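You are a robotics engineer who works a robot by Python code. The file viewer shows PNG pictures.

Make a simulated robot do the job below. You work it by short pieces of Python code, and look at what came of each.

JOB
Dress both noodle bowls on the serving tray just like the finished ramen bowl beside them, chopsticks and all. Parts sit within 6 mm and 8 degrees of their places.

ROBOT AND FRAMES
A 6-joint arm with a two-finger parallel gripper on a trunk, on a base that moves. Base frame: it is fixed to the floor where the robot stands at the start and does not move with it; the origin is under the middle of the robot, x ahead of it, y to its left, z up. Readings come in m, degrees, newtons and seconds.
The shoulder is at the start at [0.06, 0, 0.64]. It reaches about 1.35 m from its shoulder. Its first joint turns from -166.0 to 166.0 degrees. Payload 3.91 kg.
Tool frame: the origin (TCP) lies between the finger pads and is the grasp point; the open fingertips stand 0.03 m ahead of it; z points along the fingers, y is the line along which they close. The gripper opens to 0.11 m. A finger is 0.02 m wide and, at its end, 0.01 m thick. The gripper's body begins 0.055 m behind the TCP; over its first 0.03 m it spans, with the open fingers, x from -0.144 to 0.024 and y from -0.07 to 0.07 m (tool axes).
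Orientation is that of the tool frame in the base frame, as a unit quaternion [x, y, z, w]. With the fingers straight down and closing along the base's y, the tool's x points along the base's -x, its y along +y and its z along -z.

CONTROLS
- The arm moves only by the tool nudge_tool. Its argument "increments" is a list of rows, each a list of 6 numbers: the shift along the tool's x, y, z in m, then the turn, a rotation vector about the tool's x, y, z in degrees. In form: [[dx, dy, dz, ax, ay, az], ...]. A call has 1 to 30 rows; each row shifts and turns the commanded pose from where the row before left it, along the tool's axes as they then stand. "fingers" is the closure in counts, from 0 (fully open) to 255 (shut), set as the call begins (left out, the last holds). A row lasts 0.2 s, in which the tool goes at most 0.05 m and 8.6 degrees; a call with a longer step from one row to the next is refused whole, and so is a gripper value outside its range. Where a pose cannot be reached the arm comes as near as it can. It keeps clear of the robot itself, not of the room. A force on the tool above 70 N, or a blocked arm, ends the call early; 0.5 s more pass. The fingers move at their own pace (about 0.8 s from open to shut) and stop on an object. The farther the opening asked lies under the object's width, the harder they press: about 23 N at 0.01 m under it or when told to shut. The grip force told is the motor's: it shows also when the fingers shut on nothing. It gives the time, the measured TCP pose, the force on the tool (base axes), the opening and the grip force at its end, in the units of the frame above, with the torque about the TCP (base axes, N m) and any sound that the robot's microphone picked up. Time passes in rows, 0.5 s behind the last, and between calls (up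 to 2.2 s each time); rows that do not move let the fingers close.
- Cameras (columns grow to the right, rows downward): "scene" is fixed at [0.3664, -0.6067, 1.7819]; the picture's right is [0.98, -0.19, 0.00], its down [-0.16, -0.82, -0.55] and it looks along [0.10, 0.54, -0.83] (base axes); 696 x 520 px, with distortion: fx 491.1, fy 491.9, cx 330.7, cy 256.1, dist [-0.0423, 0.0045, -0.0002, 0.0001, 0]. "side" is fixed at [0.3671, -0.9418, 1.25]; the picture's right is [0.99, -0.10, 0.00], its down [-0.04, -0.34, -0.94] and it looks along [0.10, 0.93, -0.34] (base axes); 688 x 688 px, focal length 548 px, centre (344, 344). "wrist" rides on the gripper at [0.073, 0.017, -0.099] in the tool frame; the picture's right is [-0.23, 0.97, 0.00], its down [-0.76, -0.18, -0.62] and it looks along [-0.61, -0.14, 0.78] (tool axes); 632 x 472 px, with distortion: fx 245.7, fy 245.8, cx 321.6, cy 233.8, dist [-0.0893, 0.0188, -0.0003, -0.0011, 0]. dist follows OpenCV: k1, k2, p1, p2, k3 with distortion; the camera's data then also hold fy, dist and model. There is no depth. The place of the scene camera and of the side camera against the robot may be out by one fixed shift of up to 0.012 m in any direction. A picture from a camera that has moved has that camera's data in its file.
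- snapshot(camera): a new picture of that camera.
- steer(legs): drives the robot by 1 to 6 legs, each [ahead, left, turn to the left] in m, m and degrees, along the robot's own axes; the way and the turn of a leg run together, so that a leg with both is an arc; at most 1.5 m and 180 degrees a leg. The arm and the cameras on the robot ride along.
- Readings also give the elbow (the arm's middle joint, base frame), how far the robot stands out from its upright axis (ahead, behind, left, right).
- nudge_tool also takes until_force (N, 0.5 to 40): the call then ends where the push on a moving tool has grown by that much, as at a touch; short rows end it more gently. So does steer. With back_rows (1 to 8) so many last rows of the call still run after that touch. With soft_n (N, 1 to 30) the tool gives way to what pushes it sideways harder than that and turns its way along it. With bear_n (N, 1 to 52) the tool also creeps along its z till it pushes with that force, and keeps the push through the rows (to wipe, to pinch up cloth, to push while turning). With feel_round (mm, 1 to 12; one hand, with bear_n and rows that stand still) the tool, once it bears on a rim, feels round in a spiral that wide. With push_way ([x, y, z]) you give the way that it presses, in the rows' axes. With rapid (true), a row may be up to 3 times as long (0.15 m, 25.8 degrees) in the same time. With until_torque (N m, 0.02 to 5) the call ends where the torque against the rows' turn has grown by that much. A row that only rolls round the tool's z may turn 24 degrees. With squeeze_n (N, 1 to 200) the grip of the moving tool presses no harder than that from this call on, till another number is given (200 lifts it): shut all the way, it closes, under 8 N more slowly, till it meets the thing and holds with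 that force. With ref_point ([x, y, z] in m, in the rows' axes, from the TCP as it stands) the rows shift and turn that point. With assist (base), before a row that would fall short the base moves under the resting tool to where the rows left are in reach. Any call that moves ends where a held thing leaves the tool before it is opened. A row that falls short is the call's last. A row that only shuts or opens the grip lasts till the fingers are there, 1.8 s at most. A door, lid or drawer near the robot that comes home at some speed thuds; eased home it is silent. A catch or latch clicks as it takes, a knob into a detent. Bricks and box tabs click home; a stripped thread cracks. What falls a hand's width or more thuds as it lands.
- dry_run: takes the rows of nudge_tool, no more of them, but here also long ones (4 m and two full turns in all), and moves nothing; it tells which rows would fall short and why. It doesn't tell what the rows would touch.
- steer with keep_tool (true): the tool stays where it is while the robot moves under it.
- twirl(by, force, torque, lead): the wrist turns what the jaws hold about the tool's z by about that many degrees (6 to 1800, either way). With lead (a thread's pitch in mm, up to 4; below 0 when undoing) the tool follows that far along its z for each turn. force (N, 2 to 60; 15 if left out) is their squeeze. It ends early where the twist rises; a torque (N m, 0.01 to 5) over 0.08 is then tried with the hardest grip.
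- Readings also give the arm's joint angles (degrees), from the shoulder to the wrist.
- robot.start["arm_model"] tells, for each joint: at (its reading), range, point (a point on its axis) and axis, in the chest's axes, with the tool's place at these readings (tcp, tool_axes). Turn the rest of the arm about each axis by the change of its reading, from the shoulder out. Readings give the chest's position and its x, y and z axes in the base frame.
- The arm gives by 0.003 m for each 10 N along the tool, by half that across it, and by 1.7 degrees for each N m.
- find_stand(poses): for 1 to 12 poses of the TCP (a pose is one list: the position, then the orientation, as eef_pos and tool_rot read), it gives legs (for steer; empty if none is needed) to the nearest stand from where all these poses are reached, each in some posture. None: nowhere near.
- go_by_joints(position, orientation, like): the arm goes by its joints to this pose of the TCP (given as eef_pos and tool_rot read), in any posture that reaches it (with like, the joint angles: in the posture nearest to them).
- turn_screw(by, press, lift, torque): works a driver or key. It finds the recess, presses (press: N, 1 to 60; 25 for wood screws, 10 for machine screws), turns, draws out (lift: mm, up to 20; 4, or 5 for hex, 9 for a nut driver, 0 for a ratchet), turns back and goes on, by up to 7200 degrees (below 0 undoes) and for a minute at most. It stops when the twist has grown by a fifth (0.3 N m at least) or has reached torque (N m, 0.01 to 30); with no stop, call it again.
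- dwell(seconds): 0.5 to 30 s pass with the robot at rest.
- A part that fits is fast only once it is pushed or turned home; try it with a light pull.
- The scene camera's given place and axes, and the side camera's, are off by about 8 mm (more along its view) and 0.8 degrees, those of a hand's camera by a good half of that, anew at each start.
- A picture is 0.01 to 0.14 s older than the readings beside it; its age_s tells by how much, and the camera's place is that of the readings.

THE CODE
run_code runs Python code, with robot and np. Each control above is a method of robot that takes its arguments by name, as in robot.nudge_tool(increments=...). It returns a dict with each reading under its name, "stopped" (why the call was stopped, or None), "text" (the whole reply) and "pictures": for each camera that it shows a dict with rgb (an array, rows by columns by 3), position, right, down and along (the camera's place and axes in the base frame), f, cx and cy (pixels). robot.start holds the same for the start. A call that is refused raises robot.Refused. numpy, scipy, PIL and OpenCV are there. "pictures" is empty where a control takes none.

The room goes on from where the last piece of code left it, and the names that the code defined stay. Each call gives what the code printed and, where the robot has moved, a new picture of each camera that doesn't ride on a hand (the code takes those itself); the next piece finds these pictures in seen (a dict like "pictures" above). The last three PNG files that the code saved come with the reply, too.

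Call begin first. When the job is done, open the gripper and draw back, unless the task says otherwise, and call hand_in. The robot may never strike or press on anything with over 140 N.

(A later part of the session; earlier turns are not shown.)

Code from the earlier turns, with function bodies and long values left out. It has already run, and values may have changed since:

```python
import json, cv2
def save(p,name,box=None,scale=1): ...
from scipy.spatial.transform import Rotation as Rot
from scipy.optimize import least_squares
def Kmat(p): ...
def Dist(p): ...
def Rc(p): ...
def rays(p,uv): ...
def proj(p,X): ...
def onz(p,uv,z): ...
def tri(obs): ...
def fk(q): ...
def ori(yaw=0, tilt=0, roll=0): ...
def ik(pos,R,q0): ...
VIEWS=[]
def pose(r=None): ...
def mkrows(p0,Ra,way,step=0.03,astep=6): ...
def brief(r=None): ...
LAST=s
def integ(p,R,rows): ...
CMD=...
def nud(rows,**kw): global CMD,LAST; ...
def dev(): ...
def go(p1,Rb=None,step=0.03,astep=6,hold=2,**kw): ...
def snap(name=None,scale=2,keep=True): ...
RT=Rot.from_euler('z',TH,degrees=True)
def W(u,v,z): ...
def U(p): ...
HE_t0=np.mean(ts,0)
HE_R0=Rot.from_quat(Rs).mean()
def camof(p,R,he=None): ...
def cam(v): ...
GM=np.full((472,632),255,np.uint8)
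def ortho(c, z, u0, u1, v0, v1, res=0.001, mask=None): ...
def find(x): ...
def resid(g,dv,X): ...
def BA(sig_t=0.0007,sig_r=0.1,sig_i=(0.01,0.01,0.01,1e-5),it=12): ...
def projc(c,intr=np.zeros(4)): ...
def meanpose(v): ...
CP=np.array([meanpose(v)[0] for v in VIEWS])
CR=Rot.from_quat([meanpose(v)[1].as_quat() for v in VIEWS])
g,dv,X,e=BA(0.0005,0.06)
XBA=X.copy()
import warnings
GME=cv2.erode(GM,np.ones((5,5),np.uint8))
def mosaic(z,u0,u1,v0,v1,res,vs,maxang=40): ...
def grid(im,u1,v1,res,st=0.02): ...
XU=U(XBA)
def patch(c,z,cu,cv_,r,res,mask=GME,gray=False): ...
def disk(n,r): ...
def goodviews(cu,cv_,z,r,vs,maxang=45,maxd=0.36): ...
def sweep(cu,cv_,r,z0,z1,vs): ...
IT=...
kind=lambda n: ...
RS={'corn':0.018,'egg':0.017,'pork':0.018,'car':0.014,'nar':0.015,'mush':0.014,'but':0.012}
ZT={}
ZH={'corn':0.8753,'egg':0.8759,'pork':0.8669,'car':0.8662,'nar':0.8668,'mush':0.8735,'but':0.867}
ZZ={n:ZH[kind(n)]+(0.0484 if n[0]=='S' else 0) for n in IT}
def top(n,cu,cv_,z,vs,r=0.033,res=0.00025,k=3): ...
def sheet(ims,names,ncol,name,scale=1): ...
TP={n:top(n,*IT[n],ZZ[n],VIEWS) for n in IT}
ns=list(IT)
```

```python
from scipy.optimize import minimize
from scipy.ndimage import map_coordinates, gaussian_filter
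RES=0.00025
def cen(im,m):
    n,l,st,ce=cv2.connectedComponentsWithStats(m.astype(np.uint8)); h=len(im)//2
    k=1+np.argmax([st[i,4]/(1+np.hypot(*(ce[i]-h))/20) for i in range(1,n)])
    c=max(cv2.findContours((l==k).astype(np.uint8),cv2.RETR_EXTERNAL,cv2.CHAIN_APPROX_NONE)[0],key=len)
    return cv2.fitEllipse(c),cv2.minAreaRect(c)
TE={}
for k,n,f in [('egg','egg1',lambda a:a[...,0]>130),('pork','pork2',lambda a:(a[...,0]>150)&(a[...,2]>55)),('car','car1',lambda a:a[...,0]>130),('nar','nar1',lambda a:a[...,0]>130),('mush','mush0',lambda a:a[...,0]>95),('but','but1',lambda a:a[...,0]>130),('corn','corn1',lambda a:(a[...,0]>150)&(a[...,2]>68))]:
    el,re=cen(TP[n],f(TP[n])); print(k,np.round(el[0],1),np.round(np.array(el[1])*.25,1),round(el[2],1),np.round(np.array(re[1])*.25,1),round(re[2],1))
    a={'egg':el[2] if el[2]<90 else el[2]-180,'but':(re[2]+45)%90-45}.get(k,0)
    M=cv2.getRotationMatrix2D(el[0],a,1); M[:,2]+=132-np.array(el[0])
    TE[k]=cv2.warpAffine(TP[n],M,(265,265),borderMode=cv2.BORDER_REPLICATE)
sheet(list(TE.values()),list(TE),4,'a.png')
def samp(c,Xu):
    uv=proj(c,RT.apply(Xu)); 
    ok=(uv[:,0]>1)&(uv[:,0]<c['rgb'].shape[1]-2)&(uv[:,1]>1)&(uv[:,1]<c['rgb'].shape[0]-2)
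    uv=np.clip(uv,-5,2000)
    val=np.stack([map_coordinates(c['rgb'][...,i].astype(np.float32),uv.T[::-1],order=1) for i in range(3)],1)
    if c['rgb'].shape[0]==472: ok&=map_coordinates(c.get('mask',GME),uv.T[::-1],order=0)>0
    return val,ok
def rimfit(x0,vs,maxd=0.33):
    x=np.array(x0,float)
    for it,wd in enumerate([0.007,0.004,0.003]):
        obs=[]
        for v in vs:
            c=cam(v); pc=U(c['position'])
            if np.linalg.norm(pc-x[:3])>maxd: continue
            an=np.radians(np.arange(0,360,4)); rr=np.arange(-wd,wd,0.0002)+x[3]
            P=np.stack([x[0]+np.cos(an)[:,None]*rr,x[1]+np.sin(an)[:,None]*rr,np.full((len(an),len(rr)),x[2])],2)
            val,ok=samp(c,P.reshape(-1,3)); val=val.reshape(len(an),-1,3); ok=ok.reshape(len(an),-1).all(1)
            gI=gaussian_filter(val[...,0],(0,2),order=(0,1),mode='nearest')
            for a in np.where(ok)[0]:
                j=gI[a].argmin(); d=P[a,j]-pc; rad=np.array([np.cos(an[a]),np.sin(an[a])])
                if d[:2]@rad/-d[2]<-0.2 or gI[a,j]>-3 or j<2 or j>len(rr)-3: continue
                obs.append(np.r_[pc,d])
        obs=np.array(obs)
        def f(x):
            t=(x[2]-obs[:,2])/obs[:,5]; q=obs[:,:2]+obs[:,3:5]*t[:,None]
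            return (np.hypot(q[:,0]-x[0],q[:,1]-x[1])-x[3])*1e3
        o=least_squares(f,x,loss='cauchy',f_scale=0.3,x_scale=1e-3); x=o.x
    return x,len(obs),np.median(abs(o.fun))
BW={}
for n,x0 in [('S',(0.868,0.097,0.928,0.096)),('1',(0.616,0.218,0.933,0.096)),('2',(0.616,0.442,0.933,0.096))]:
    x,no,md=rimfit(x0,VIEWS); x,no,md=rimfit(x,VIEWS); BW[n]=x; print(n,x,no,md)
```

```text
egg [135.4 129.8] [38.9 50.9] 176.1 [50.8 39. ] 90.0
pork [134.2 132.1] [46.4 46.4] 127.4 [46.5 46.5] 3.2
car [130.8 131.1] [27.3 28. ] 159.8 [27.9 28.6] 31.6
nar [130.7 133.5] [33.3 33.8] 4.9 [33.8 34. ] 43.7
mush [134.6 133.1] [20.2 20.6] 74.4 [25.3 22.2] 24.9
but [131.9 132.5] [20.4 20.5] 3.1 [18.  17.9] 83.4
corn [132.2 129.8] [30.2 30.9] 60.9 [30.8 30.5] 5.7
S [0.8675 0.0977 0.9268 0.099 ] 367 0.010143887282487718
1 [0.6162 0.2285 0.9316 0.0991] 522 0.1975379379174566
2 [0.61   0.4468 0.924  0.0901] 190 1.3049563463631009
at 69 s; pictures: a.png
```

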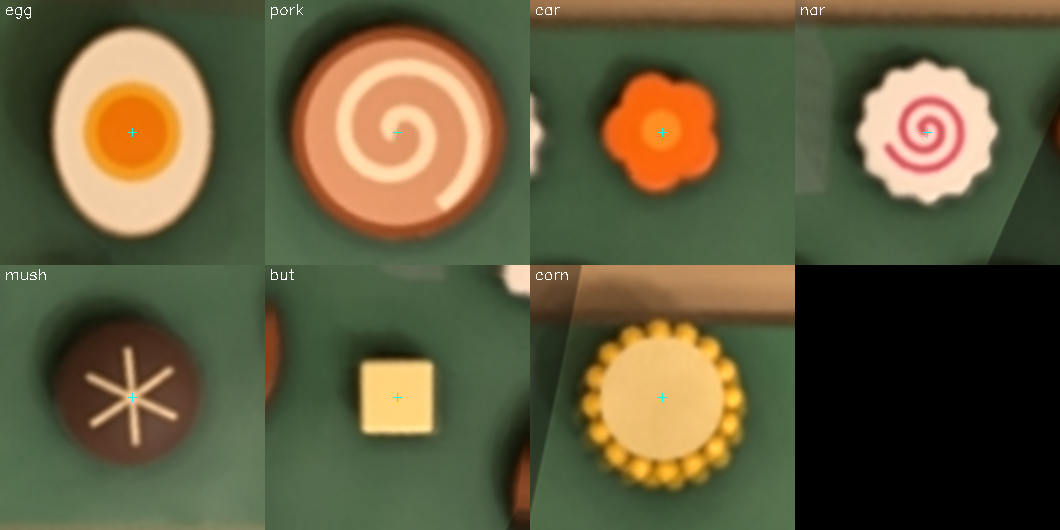

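```python
for n,x0 in [('1',BW['1']),('2',(0.618,0.455,0.9318,0.099))]:
    x,no,md=rimfit(x0,VIEWS); x,no,md=rimfit(x,VIEWS); BW[n]=x; print(n,x,no,md)
save(grid(mosaic(0.932,0.49,0.75,0.10,0.58,0.0004,VIEWS),0.75,0.58,0.0004),'a.png')
SYM={'egg':180,'pork':360,'car':72,'nar':360,'mush':60,'but':90,'corn':20}
def tpts(k,st=2):
    a=np.arange(0,265,st); I,J=np.meshgrid(a,a,indexing='ij'); du=(132-I)*RES; dv_=(132-J)*RES
    m={'egg':(du/0.028)**2+(dv_/0.022)**2<1,'pork':np.hypot(du,dv_)<0.0245,'car':np.hypot(du,dv_)<0.0165,'nar':np.hypot(du,dv_)<0.0155,'mush':np.hypot(du,dv_)<0.014,'but':np.maximum(abs(du),abs(dv_))<0.011,'corn':np.hypot(du,dv_)<0.019}[k]
    return np.c_[du[m],dv_[m]],TE[k][I[m],J[m]]
TPTS={k:tpts(k) for k in TE}; TPC={k:tpts(k,5) for k in TE}
def rot2(a): a=np.radians(a); return np.array([[np.cos(a),-np.sin(a)],[np.sin(a),np.cos(a)]])
def ncc(k,c,x,z,coarse=False,excl=None):
    P,T=(TPC if coarse else TPTS)[k]; Q=P@rot2(x[2]).T+x[:2]
    val,ok=samp(c,np.c_[Q,np.full(len(Q),z)])
    if excl is not None: ok&=~excl(c,Q,z)
    if ok.mean()<0.4: return -1
    a=val[ok]-val[ok].mean(0); b=T[ok]-T[ok].mean(0)
    return (a*b).sum()/np.sqrt((a*a).sum()*(b*b).sum())
def prep(c):
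    c=dict(c); c['rgb']=c['rgb'].astype(np.float32); return c
def samp(c,Xu):
    uv=proj(c,RT.apply(Xu)); H_,W_=c['rgb'].shape[:2]
    ok=(uv[:,0]>1)&(uv[:,0]<W_-2)&(uv[:,1]>1)&(uv[:,1]<H_-2)
    uv=np.clip(uv,0,[W_-1.001,H_-1.001]); i=uv.astype(int); f=uv-i; im=c['rgb']; x=i[:,0]; y=i[:,1]; fx=f[:,:1]; fy=f[:,1:]
    val=(im[y,x]*(1-fx)+im[y,x+1]*fx)*(1-fy)+(im[y+1,x]*(1-fx)+im[y+1,x+1]*fx)*fy
    if H_==472: ok&=c.get('mask',GME)[y,x]>0
    return val,ok
def locate(k,cs,x0,z,rng=0.003,angs=None,excl=None):
    if angs is None: angs=np.arange(0,SYM[k],min(10,SYM[k]/6))
    gs=np.arange(-rng,rng+1e-6,0.0015)
    best=max(((ncc(k,cs[0],np.array([x0[0]+a,x0[1]+b,t]),z,True,excl),x0[0]+a,x0[1]+b,t) for a in gs for b in gs for t in angs))
    x=np.array(best[1:]); sc=np.array([1e-3,1e-3,3.])
    o=minimize(lambda d:-np.mean([ncc(k,c,x+d*sc,z,False,excl) for c in cs]),np.zeros(3),method='Nelder-Mead',options=dict(initial_simplex=np.vstack([np.zeros(3),np.eye(3)*0.7]),xatol=0.02,fatol=1e-5))
    return x+o.x*sc,-o.fun
def bestviews(k,cu,cv_,z,vs,n=3):
    cs=goodviews(cu,cv_,z,RS[k]+0.004,vs,50,0.45)
    def score(c):
        d=U(c['position'])-[cu,cv_,z]; return np.linalg.norm(d)*(1+2*np.hypot(*d[:2])/d[2])
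    return sorted(cs,key=score)[:n]
def exchop(c,Q,z):
    pc=U(c['position']); t=(0.931-pc[2])/(z-pc[2]); return pc[1]+(Q[:,1]-pc[1])*t>0.160
def excorn(c,Q,z): return np.hypot(Q[:,0]-0.9285,Q[:,1]-0.102)<0.014
PO={}
for n in IT:
    k=kind(n); cs=bestviews(k,*IT[n],ZZ[n],VIEWS)
    x,sc=locate(k,cs,IT[n],ZZ[n],excl=exchop if 'S_pork' in n else excorn if n=='S_corn' else None); PO[n]=x
    d=x[:2]-BW['S'][:2]
    print(n,x,round(sc,3),(d*1e3).round(1) if n[0]=='S' else '',(round(np.hypot(*d)*1e3,1),round(np.degrees(np.arctan2(d[1],d[0])),1)) if n[0]=='S' else '')
```

```text
1 [0.6162 0.2285 0.9316 0.0991] 521 0.19796092887311434
2 [0.6124 0.4584 0.9319 0.099 ] 285 0.1728123456650743
corn0 [0.4495 0.3618 0.1267] 0.885  
corn1 [ 0.4445 -0.17   -0.023 ] 0.974  
egg0 [  0.3916   0.3476 111.0638] 0.986  
egg1 [0.4336 0.2722 3.9396] 0.997  
egg2 [  0.3652   0.2754 155.2548] 0.988  
egg3 [  0.3584   0.2028 116.2542] 0.988  
pork0 [ 0.4318  0.1859 28.7102] 0.988  
pork1 [  0.4017   0.0958 220.6386] 0.991  
pork2 [ 0.377  -0.0206  0.047 ] 0.995  
pork3 [ 0.3723 -0.16   76.2782] 0.993  
car0 [ 0.3466  0.1421 23.7553] 0.977  
car1 [ 0.4412 -0.0437 -0.0021] 0.994  
nar0 [  0.3468   0.0885 186.3025] 0.96  
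nar1 [ 0.4406  0.0043 -0.1681] 0.964  
mush0 [ 0.3577 -0.0916  0.0031] 0.99  
mush1 [ 0.4442 -0.1107 51.6864] 0.948  
but0 [ 0.3408  0.3737 60.7029] 0.955  
but1 [0.3954 0.038  6.5668] 0.993  
S_corn [ 0.9282  0.1015 -2.1614] 0.621 [60.7  3.8] (np.float64(60.8), np.float64(3.6))
S_but [0.9275 0.1014 1.4876] 0.894 [59.9  3.7] (np.float64(60.0), np.float64(3.5))
S_car [ 0.9153  0.0601 33.5131] 0.914 [ 47.8 -37.5] (np.float64(60.8), np.float64(-38.2))
S_eggA [  0.8769   0.0374 100.0561] 0.984 [  9.3 -60.3] (np.float64(61.0), np.float64(-81.2))
S_eggB [ 0.8266  0.0522 48.1042] 0.985 [-40.9 -45.5] (np.float64(61.2), np.float64(-132.0))
S_mush [ 0.8063  0.0994 -3.771 ] 0.984 [-61.2   1.8] (np.float64(61.2), np.float64(178.3))
S_porkA [  0.8986   0.1492 212.4719] 0.709 [31.1 51.5] (np.float64(60.2), np.float64(58.9))
S_porkB [  0.8341   0.148  215.7541] 0.704 [-33.4  50.3] (np.float64(60.4), np.float64(123.6))
S_nar [  0.8679   0.0977 180.212 ] 0.956 [0.4 0. ] (np.float64(0.4), np.float64(3.0))
at 69 s; pictures: a.png
```

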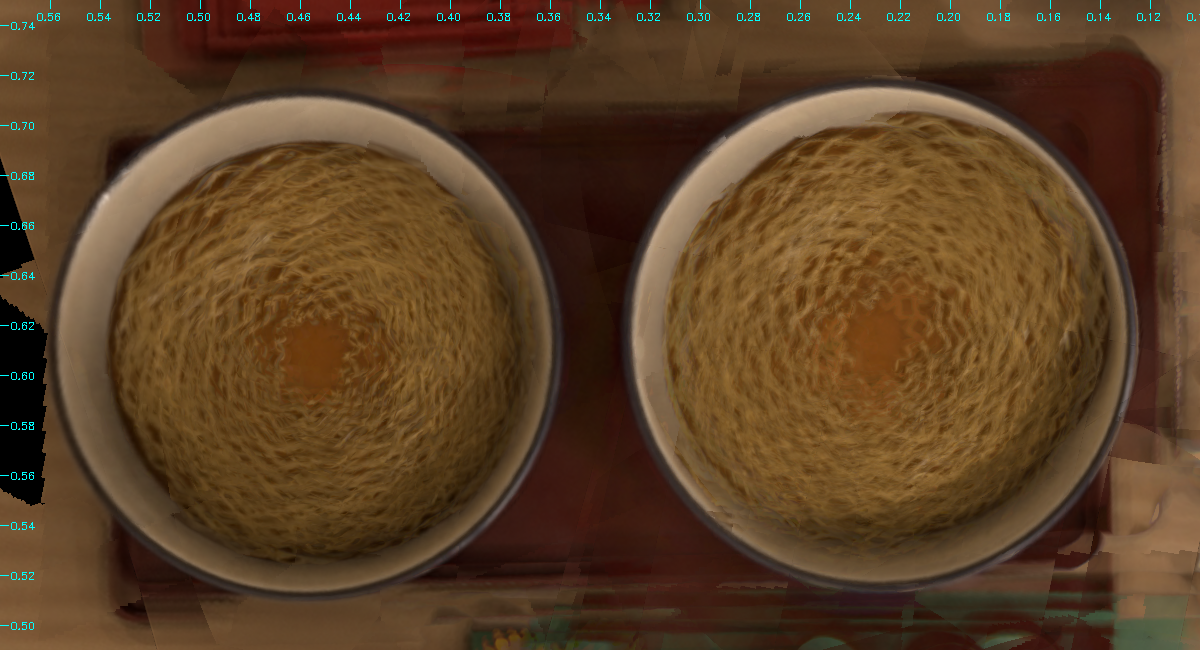

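```python
ims=[];nm=[]
for n in ['S_porkA','S_porkB']:
    for i in [3,4,5,6,7,10]:
        ims.append(patch(cam(VIEWS[i]),ZZ[n],*PO[n][:2],0.033,RES)[0]); nm.append(n+' '+str(i))
for n,key in [('S',7),('1',2),('2',14)]:
    pass
sheet(ims,nm,6,'a.png')
def strip(v,z,u0,u1,vc,res=0.00016,hw=0.014):
    im,m,_,_=ortho(cam(v),z,u0,u1,vc-hw,vc+hw,res,GME); im=im.copy(); im[m==0]//=3
    return np.rot90(im,-1).copy()   # u grows to the right, v up
save(np.vstack([strip(VIEWS[i],0.9335,0.75,1.0,0.169) for i in [3,5,6,8,10,11]]),'b.png')
# noodle pattern turn, bowl against bowl
def polar(n,z):
    b=BW[n]; an=np.radians(np.arange(0,360,0.5)); rr=np.arange(0.02,0.034,0.0005)
    cs=bestviews('pork',b[0],b[1],z,VIEWS,2)
    P=np.stack([b[0]+np.cos(an)[:,None]*rr,b[1]+np.sin(an)[:,None]*rr,np.full((len(an),len(rr)),z)],2).reshape(-1,3)
    a=np.mean([samp(c,P)[0][:,1] for c in cs],0).reshape(len(an),-1); a=a-gaussian_filter(a,(12,6),mode='wrap'); return a/np.linalg.norm(a)
pS=polar('S',0.905)
for n in '12':
    pp=polar(n,0.9098); cc=np.array([(np.roll(pS,k,0)*pp).sum() for k in range(720)]); o=np.argsort(-cc)[:6]; print(n,o/2,cc[o])
```

```text
1 [270.  269.5 270.5 269.  271.  268.5] [0.7201 0.7163 0.7106 0.6995 0.688  0.6704]
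2 [269.5 270.  269.  270.5 268.5 271. ] [0.6867 0.6862 0.6754 0.6738 0.6528 0.6499]
at 69 s; pictures: a.png, b.png
```

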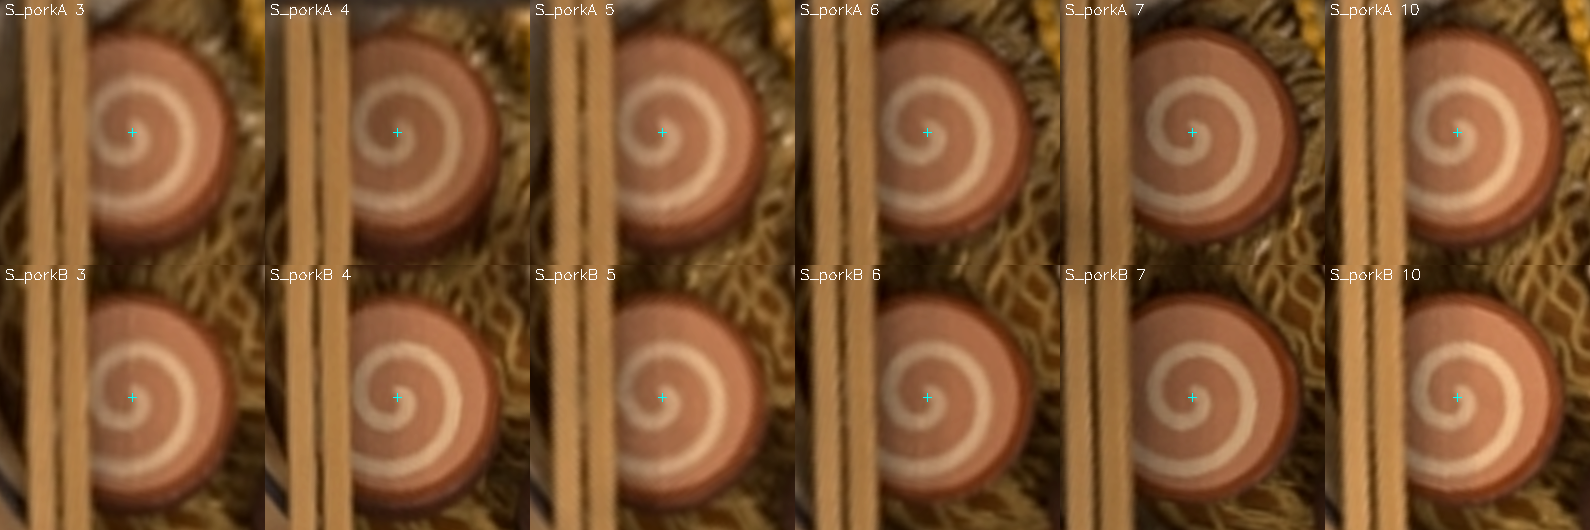

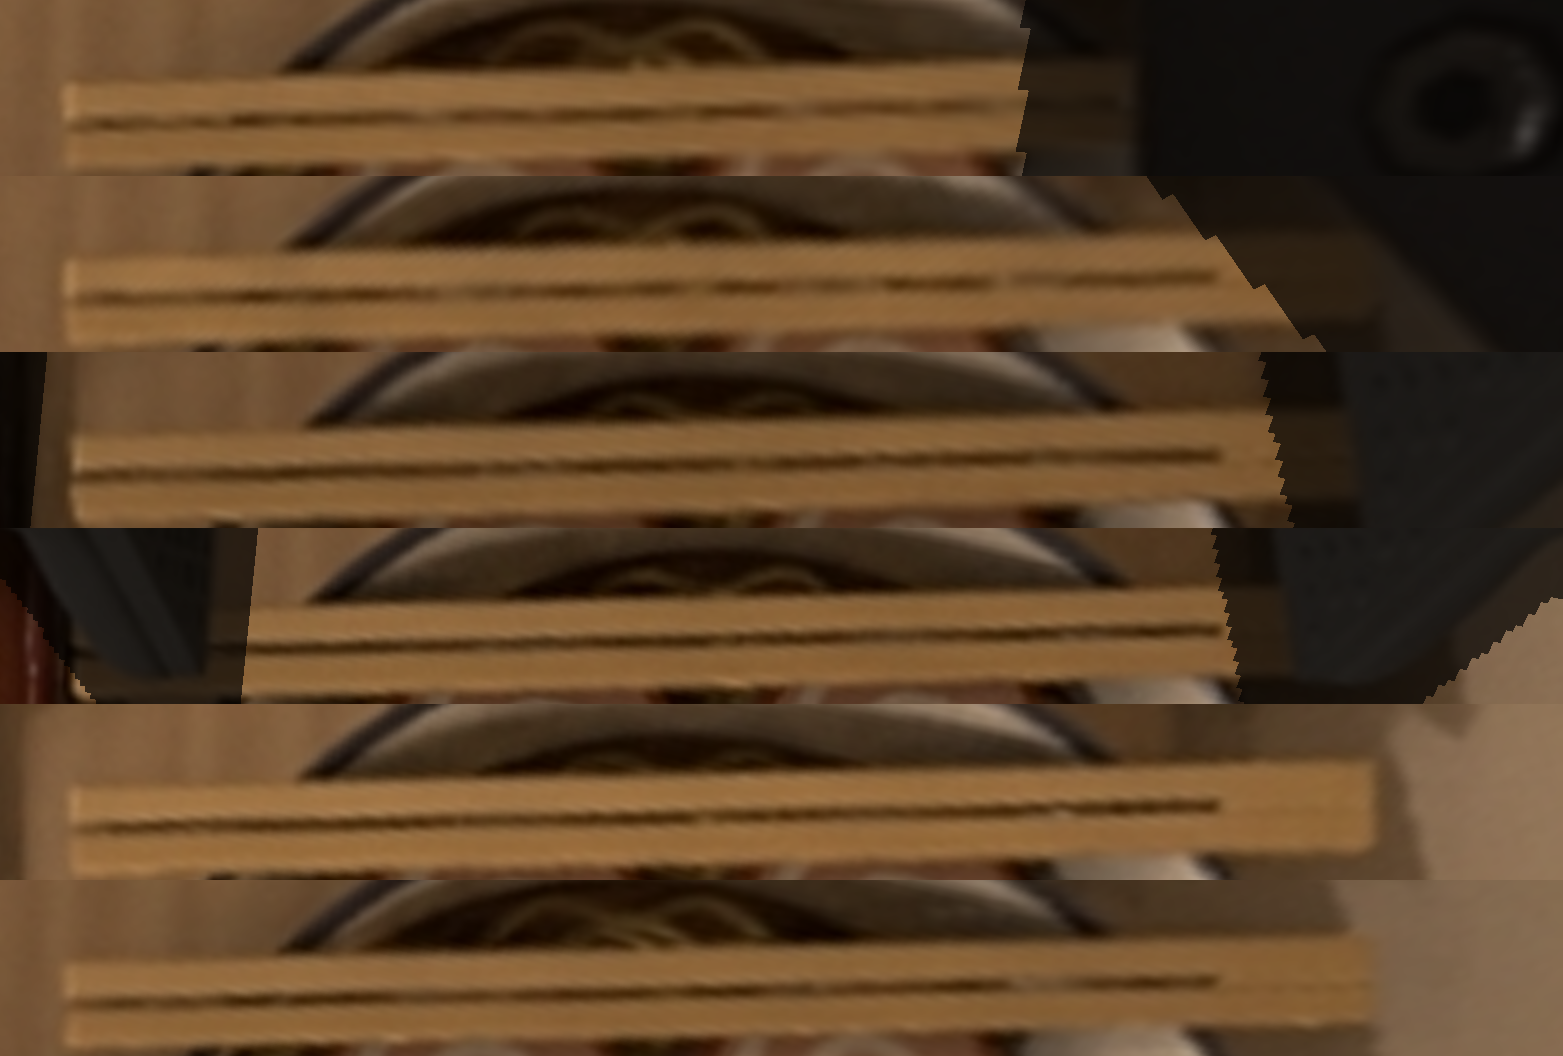

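```python
def polar(n,z,r0,r1):
    b=BW[n]; an=np.radians(np.arange(0,360,0.5)); rr=np.arange(r0,r1,0.0005)
    cs=bestviews('pork',b[0],b[1],z,VIEWS,2)
    P=np.stack([b[0]+np.cos(an)[:,None]*rr,b[1]+np.sin(an)[:,None]*rr,np.full((len(an),len(rr)),z)],2).reshape(-1,3)
    a=np.mean([samp(c,P)[0][:,1] for c in cs],0).reshape(len(an),-1); a=a-gaussian_filter(a,(6,4),mode='wrap'); a=np.clip(a,-15,15); return a/np.linalg.norm(a)
for r0,r1 in [(0.02,0.027),(0.027,0.034),(0.034,0.045),(0.045,0.08)]:
    pS=polar('S',0.905,r0,r1)
    for n in '12':
        pp=polar(n,0.9098,r0,r1); cc=np.array([(np.roll(pS,k,0)*pp).sum() for k in range(720)])
        pk=[k for k in np.argsort(-cc) if cc[k]>=cc[k-1] and cc[k]>=cc[(k+1)%720]][:4]
        print(r0,n,[(k/2,round(float(cc[k]),2)) for k in map(int,pk)],'at 0:',round(cc[0],2))
ims=[patch(bestviews('pork',*BW[n][:2],z,VIEWS,1)[0],z,*BW[n][:2],0.05,0.0002)[0] for n,z in [('S',0.905),('1',0.9098),('2',0.9098)]]
sheet([np.rot90(ims[0],-1)*1.3,ims[1],ims[2]],['sample turned -90','1','2'],3,'a.png')
save(mosaic(0.8795,0.28,0.76,-0.34,-0.24,0.0003,VIEWS,35).transpose(1,0,2)[:,::-1],'b.png')
save(seen['side'],'c.png',(360,260,660,420),5)
```

```text
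0.02 1 [(270.0, 0.72), (305.0, 0.63), (234.5, 0.58), (340.5, 0.54)] at 0: -0.07
0.02 2 [(270.0, 0.68), (305.0, 0.61), (234.5, 0.56), (340.5, 0.54)] at 0: -0.05
0.027 1 [(270.0, 0.69), (308.0, 0.29), (24.5, 0.29), (232.5, 0.26)] at 0: -0.09
0.027 2 [(270.0, 0.67), (307.5, 0.28), (24.5, 0.28), (232.5, 0.26)] at 0: -0.07
0.034 1 [(270.0, 0.34), (212.5, 0.16), (239.5, 0.15), (300.0, 0.14)] at 0: 0.01
0.034 2 [(270.0, 0.3), (156.0, 0.14), (300.0, 0.14), (183.5, 0.13)] at 0: 0.02
0.045 1 [(270.0, 0.08), (25.5, 0.04), (331.0, 0.03), (62.0, 0.02)] at 0: -0.0
0.045 2 [(270.0, 0.07), (26.0, 0.05), (62.0, 0.03), (345.0, 0.02)] at 0: 0.0
at 69 s; pictures: a.png, b.png, c.png
```

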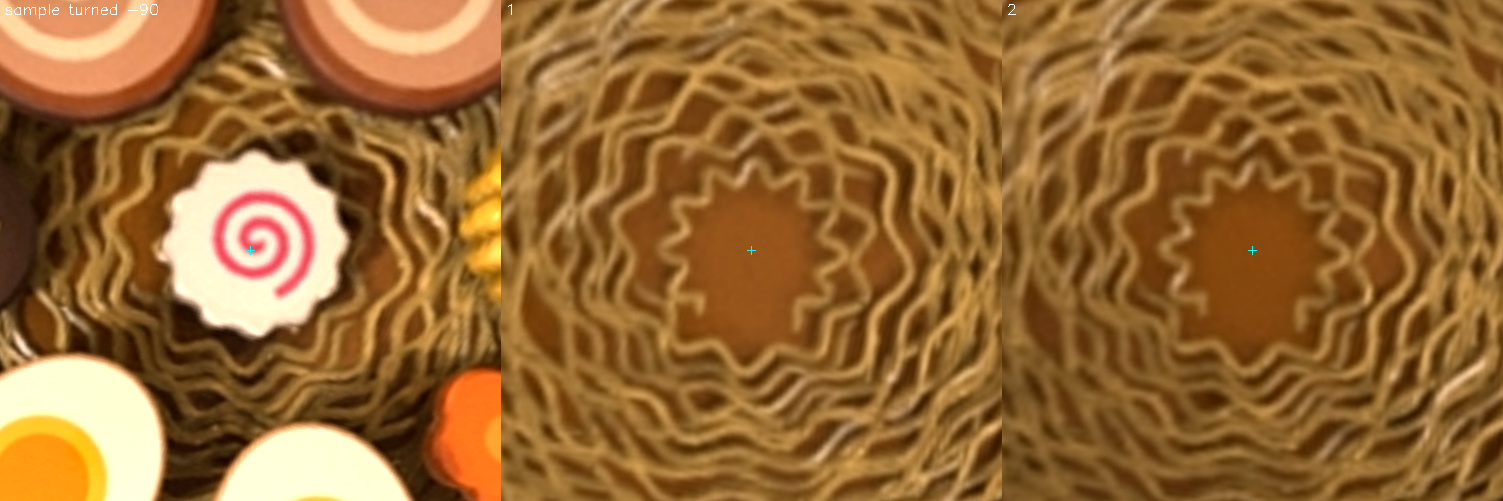

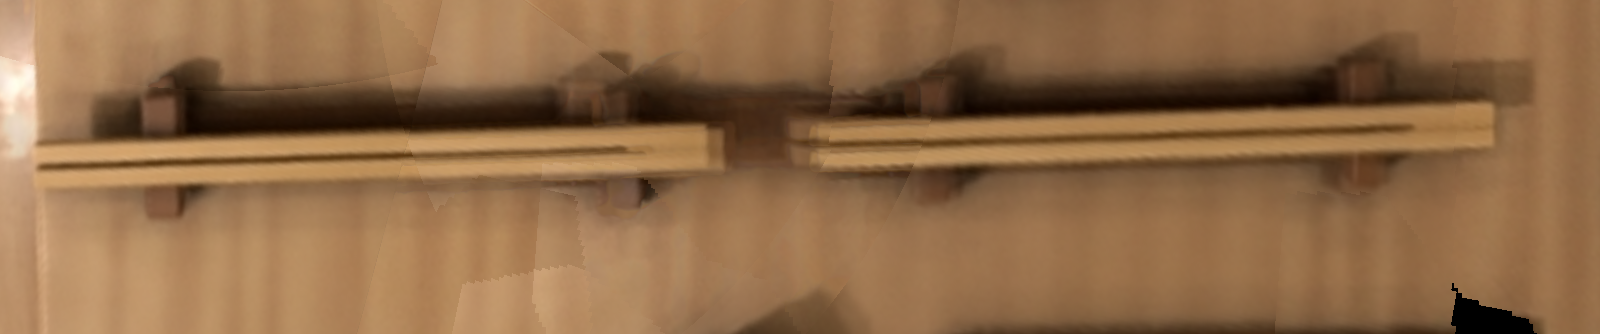

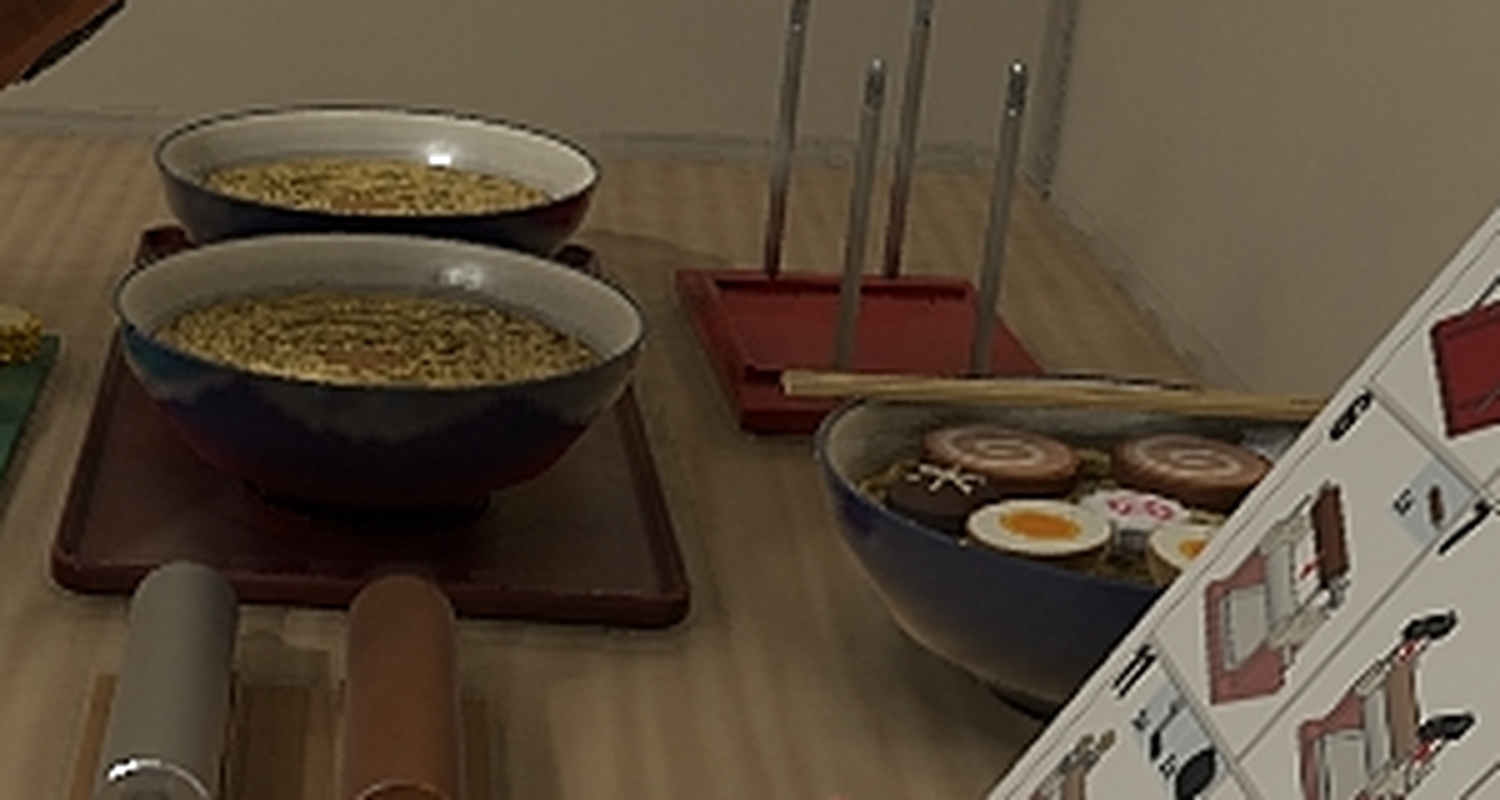

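```python
go(W(0.45,-0.1,1.15),ori(30,0))
go((0.40,-0.58,1.15),ori(-80,0)); print(LAST['joint angles'])
r=nud([[0.]*6]*5,fingers=150); print(brief())
sd=robot.snapshot(camera='side')['pictures']['side']; c0=proj(sd,CMD[0])[0]; print(c0)
save(sd,'a.png',(int(c0[0])-150,int(c0[1])-200,int(c0[0])+150,int(c0[1])+100),4)
snap('b.png',keep=False)
for f in (100,200,230,60):
    r=nud([[0.]*6]*4,fingers=f); print(f,r['finger_gap'])
```

```text
[60.1, 9.1, 0.0, 70.8, 0.4, 100.0, 20.0]
pos [ 0.3975 -0.5831  1.1515] rpy [  0.     0.   -80.02] F [-0.3, -0.5, -0.3] gap 0.0457 grip 0.0 stop None
[336.8604 300.1972]
100 0.0668
200 0.0233
230 0.0103
60 0.0846
at 82 s; pictures: scene, side, a.png, b.png
```

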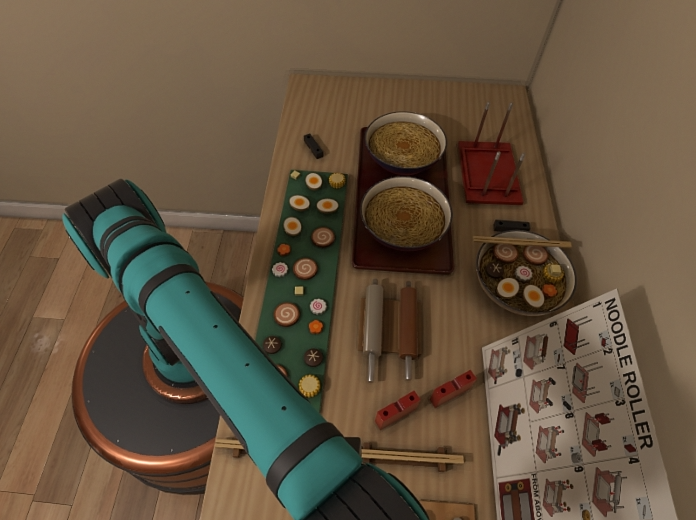

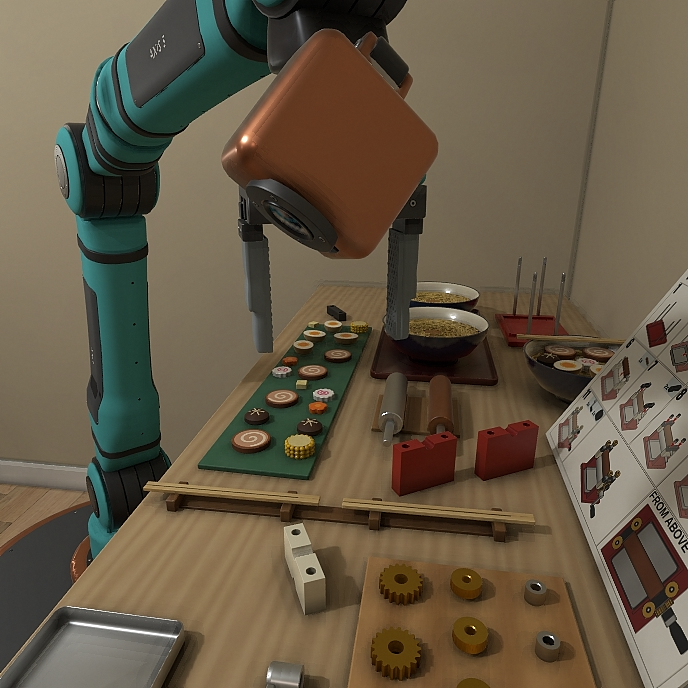

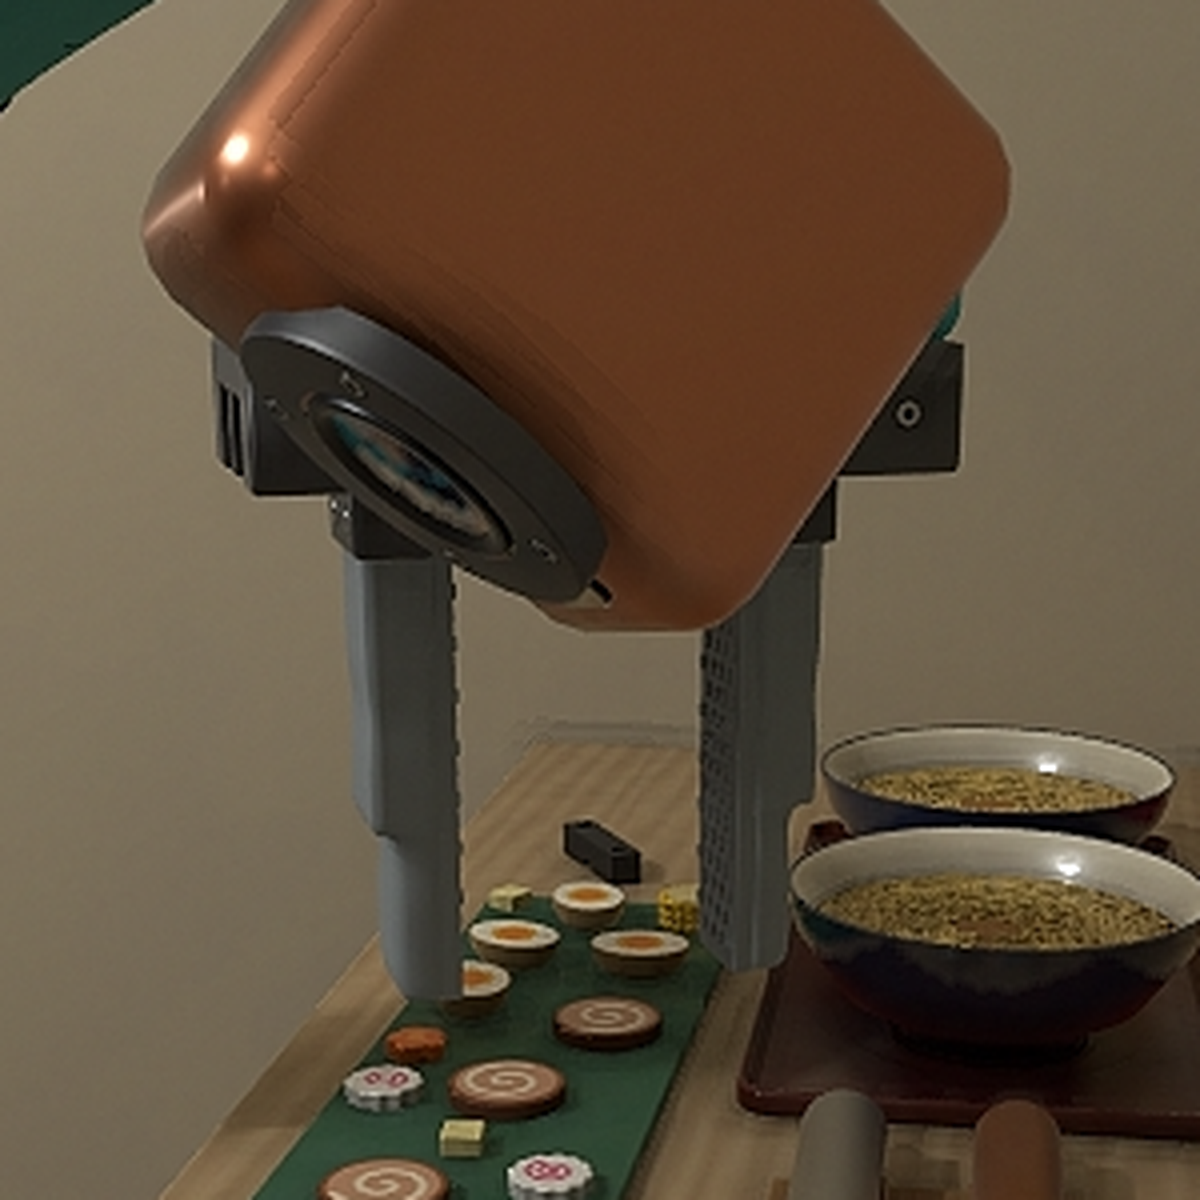

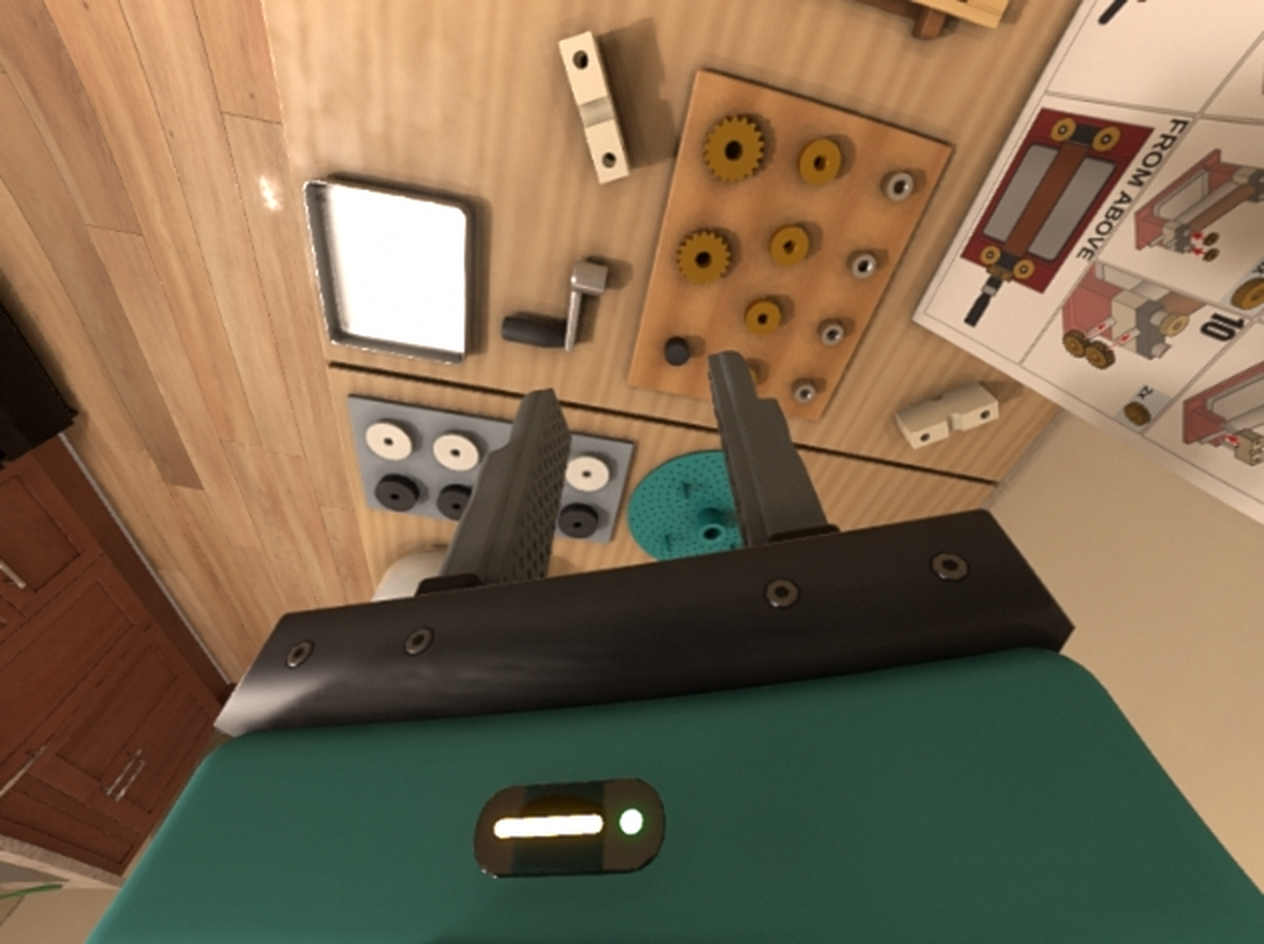

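```python
def exchop(c,Q,z):
    pc=U(c['position']); t=(0.931-pc[2])/(z-pc[2]); return pc[1]+(Q[:,1]-pc[1])*t>0.1545
for n in ['S_porkA','S_porkB']:
    x,sc=locate('pork',[cam(VIEWS[i]) for i in (7,6,9)],PO[n][:2],ZZ[n],angs=[205,215,225],excl=exchop); print(n,x,sc); PO[n]=x
TG={}
for n in PO:
    if n[0]=='S': TG[n[2:]]=np.r_[rot2(-90)@(PO[n][:2]-BW['S'][:2]),PO[n][2]-90]
TG['corn'][:2]=TG['but'][:2]=(TG['corn'][:2]+TG['but'][:2])/2
for n in TG: print(n,TG[n]*[1e3,1e3,1])
# posts
cA=cam(VIEWS[3]);cB=cam(VIEWS[13])
print(U(tri([(cA,(590,188)),(cB,(124,158))])[0]),U(tri([(cA,(573,238)),(cB,(80,175))])[0]))
RAD={'pork':0.0265,'car':0.015,'nar':0.018,'mush':0.0185,'corn':0.0208}
WID={'pork':0.052,'car':0.028,'nar':0.035,'mush':0.036,'corn':0.040,'egg':0.040,'but':0.018}
an_=np.radians(np.arange(0,360,5))
def outline(k,x):
    if k=='egg': P=np.c_[0.026*np.cos(an_),0.020*np.sin(an_)]
    elif k=='but': P=np.c_[np.cos(an_),np.sin(an_)]; P=0.009*P/np.abs(P).max(1)[:,None]
    else: P=RAD[k]*np.c_[np.cos(an_),np.sin(an_)]
    return P@rot2(x[2]).T+x[:2]
def fclear(c,psi,gap,P):
    q=(P-c)@rot2(psi); a=np.abs(q[:,0])-0.010; b=np.abs(np.abs(q[:,1])-(gap/2+0.005))-0.005
    return (np.hypot(np.maximum(a,0),np.maximum(b,0))+np.minimum(np.maximum(a,b),0)).min()
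def wallclear(c,psi,gap,R=0.087):
    P=np.array([(a*0.01,b*(gap/2+0.01)) for a in (-1,1) for b in (-1,1)])@rot2(psi).T+c
    return R-np.linalg.norm(P,axis=1).max()
names=['eggA','eggB','porkA','porkB','corn','car','mush','nar']
def grips(n):
    k=kind(n); t=TG[n][2]
    if k=='egg': return [(t%180,o) for o in (-0.005,-0.003,0,0.003,0.005)]
    if k=='car': return [((t+CARA+36*i)%180,0) for i in range(5)]
    return [(a,0) for a in range(0,180,5)]
# petal direction in the carrot template
a=np.radians(np.arange(360)); rr=[(map_coordinates(TE['car'][...,0],[132-np.cos(t)*np.arange(70),132-np.sin(t)*np.arange(70)],order=1)>130).sum() for t in a]
pet=np.degrees(np.angle((rr*np.exp(5j*a)).sum()))/5; CARA=pet-90; print('petal',pet,min(rr)*.25,max(rr)*.25)
CL={}
for n in names:
    k=kind(n); CL[n]=[]
    for psi,o in grips(n):
        c=TG[n][:2]+rot2(psi)@[o,0]; gap=WID[k]+0.004
        CL[n].append([wallclear(c,psi,gap,0.087+(0.004 if k in('egg','corn') else 0))]+[1 if m==n else fclear(c,psi,gap,outline(kind(m),TG[m])) for m in names])
    CL[n]=np.array(CL[n])
import itertools,functools
@functools.lru_cache(None)
def bestc(i,S):
    c=CL[names[i]][:,[0]+[1+j for j in range(8) if S>>j&1]].min(1); return c.max(),grips(names[i])[c.argmax()]
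@functools.lru_cache(None)
def dp(S):
    if S==255: return 0,()
    return min((np.exp(-bestc(i,S)[0]/0.002)+dp(S|1<<i)[0],(i,)+dp(S|1<<i)[1]) for i in range(8) if not S>>i&1)
S=0
for i in dp(0)[1]: print(names[i],np.round(bestc(i,S)[0]*1e3,1),bestc(i,S)[1]); S|=1<<i
```

```text
S_porkA [  0.8986   0.1492 214.968 ] 0.7777047996491947
S_porkB [  0.8342   0.148  215.539 ] 0.7767340352606548
corn [  3.7437 -60.3077 -92.1614]
but [  3.7437 -60.3077 -88.5124]
car [-37.5298 -47.7772 -56.4869]
eggA [-60.2909  -9.3297  10.0561]
eggB [-45.4641  40.9071 -41.8958]
mush [  1.7745  61.1884 -93.771 ]
porkA [ 51.5486 -31.0949 124.968 ]
porkB [ 50.2865  33.3439 125.539 ]
nar [ 0.0185 -0.3569 90.212 ]
[0.8095 0.3505 1.008 ] [0.8679 0.3532 1.0078]
petal 22.066851941751715 12.5 15.0
nar 55.7 (95, 0)
eggA 17.1 (np.float64(10.056130354556004), 0.005)
car 0.9 (np.float64(91.57995140959724), 0)
corn 3.9 (120, 0)
porkA 2.0 (160, 0)
porkB 3.9 (40, 0)
mush 3.5 (105, 0)
eggB 3.4 (np.float64(138.10415306645237), 0.005)
at 82 s; pictures: none, as the robot has not moved
```

```python
def grips(n):
    k=kind(n); t=TG[n][2]
    if k=='egg': return [(t%180,o) for o in (-0.005,-0.003,0,0.003,0.005)]
    if k=='car': return [((t+CARA+36*i)%180,o) for i in range(5) for o in (-0.003,0,0.003)]
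    return [(a,o) for a in range(0,180,5) for o in (-0.003,0,0.003)]
for n in names:
    k=kind(n); CL[n]=[]
    for psi,o in grips(n):
        c=TG[n][:2]+rot2(psi)@[o,0]; gap=WID[k]+0.004
        CL[n].append([wallclear(c,psi,gap,0.087+(0.003 if k in('egg','corn') else 0))]+[1 if m==n else fclear(c,psi,gap,outline(kind(m),TG[m])) for m in names])
    CL[n]=np.array(CL[n])
bestc.cache_clear(); dp.cache_clear()
S=0; PL=[]
for i in dp(0)[1]: print(names[i],np.round(bestc(i,S)[0]*1e3,1),bestc(i,S)[1]); PL.append((names[i],)+bestc(i,S)[1]); S|=1<<i
print(['wall']+names)
for n in ['car','eggA','eggB']:
    for gp,c in zip(grips(n),CL[n]): print(n,np.round(gp,3),np.minimum(c*1e3,99).round(1))
def drawplan(PL,name):
    ims=[]
    for j,(n,psi,o) in enumerate(PL):
        im=np.full((400,400,3),255,np.uint8); px=lambda P:np.round(np.c_[200-P[:,1]*2000,200-P[:,0]*2000]).astype(np.int32)
        cv2.circle(im,(200,200),174,(0,0,0),1); cv2.circle(im,(200,200),198,(0,0,200),1)
        for m,_,_ in PL[:j+1]: cv2.polylines(im,[px(outline(kind(m),TG[m]))],True,(200,0,0) if m==n else (0,120,0),2)
        g_=WID[kind(n)]/2+0.002
        for sg in (-1,1): cv2.fillPoly(im,[px(np.array([(o-.01,sg*g_),(o+.01,sg*g_),(o+.01,sg*(g_+.01)),(o-.01,sg*(g_+.01))])@rot2(psi).T+TG[n][:2])],(90,90,90))
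        cv2.putText(im,n,(4,16),0,0.6,(0,0,0),1); ims.append(im)
    save(np.vstack([np.hstack(ims[:4]),np.hstack(ims[4:8])]),name)
drawplan(PL,'a.png')
```

```text
nar 55.7 (95, 0)
eggA 16.1 (np.float64(10.056130354556004), 0.005)
porkB 8.9 (35, -0.003)
car 2.8 (np.float64(91.57995140959724), 0.003)
corn 3.8 (115, 0)
porkA 2.0 (150, -0.003)
mush 3.9 (110, -0.003)
eggB 3.4 (np.float64(138.10415306645237), 0.005)
['wall', 'eggA', 'eggB', 'porkA', 'porkB', 'corn', 'car', 'mush', 'nar']
car [55.58  -0.003] [ 7.5 -0.8 47.1 42.2 83.1 -3.4 99.  86.7 36.7]
car [55.58  0.  ] [10.3 -2.  44.3 39.7 80.1 -4.1 99.  83.7 33.7]
car [55.58   0.003] [13.  -3.2 41.6 37.2 77.1 -4.7 99.  80.7 30.8]
car [91.58  -0.003] [-1.1 11.9 60.3 37.4 69.6 -4.8 99.  83.7 23.4]
car [91.58  0.  ] [ 0.9  8.9 57.4 37.1 67.4 -4.1 99.  80.7 20.6]
car [91.58   0.003] [ 2.8  5.9 54.5 37.1 65.2 -3.3 99.  77.7 17.8]
car [127.58   -0.003] [-2.4 16.3 46.9 35.1 66.6  1.3 99.  72.  15.6]
car [127.58   0.  ] [-1.5 13.3 44.2 36.5 66.6  4.3 99.  70.2 15. ]
car [127.58    0.003] [-0.7 10.3 41.4 38.  66.6  7.3 99.  68.5 14.7]
car [163.58   -0.003] [-0.6  2.8 39.  42.9 64.1 13.2 99.  71.1 13.6]
car [163.58   0.  ] [-1.6 -0.  38.1 45.8 65.7 15.8 99.  71.1 14.6]
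car [163.58    0.003] [-2.8 -1.8 37.3 48.8 67.5 18.6 99.  71.1 15.9]
car [19.58  -0.003] [ 0.1 -2.3 39.  56.  78.5  6.9 99.  73.5 26.7]
car [19.58  0.  ] [ 2.3 -2.3 38.  53.  75.6  3.9 99.  71.3 23.7]
car [19.58   0.003] [ 4.4 -2.2 37.2 50.  72.7  0.9 99.  69.2 20.8]
eggA [10.056 -0.005] [ 7.  99.   3.7 75.2 84.8 36.5 -0.1 54.9 41.5]
eggA [10.056 -0.003] [ 8.8 99.   2.2 73.2 82.8 34.8 -1.1 53.1 39.6]
eggA [10.056  0.   ] [11.6 99.   0.6 70.2 79.8 32.2 -2.6 50.3 36.9]
eggA [10.056  0.003] [14.3 99.  -0.8 67.3 76.8 29.8 -3.4 47.5 34.1]
eggA [10.056  0.005] [16.1 99.  -2.3 65.3 74.8 28.1 -4.1 45.7 32.2]
eggB [138.104  -0.005] [16.5 -1.9 99.  79.4 40.2 69.  42.8 -1.7 33.2]
eggB [138.104  -0.003] [14.7 -1.6 99.  81.4 42.1 71.  44.5 -1.1 35.1]
eggB [138.104   0.   ] [11.9 -0.2 99.  84.4 44.9 74.  47.2  0.5 37.8]
eggB [138.104   0.003] [ 9.2  1.7 99.  87.3 47.7 77.  49.8  2.3 40.6]
eggB [138.104   0.005] [ 7.4  3.4 99.  89.3 49.6 79.  51.6  3.7 42.4]
at 82 s; pictures: a.png
```

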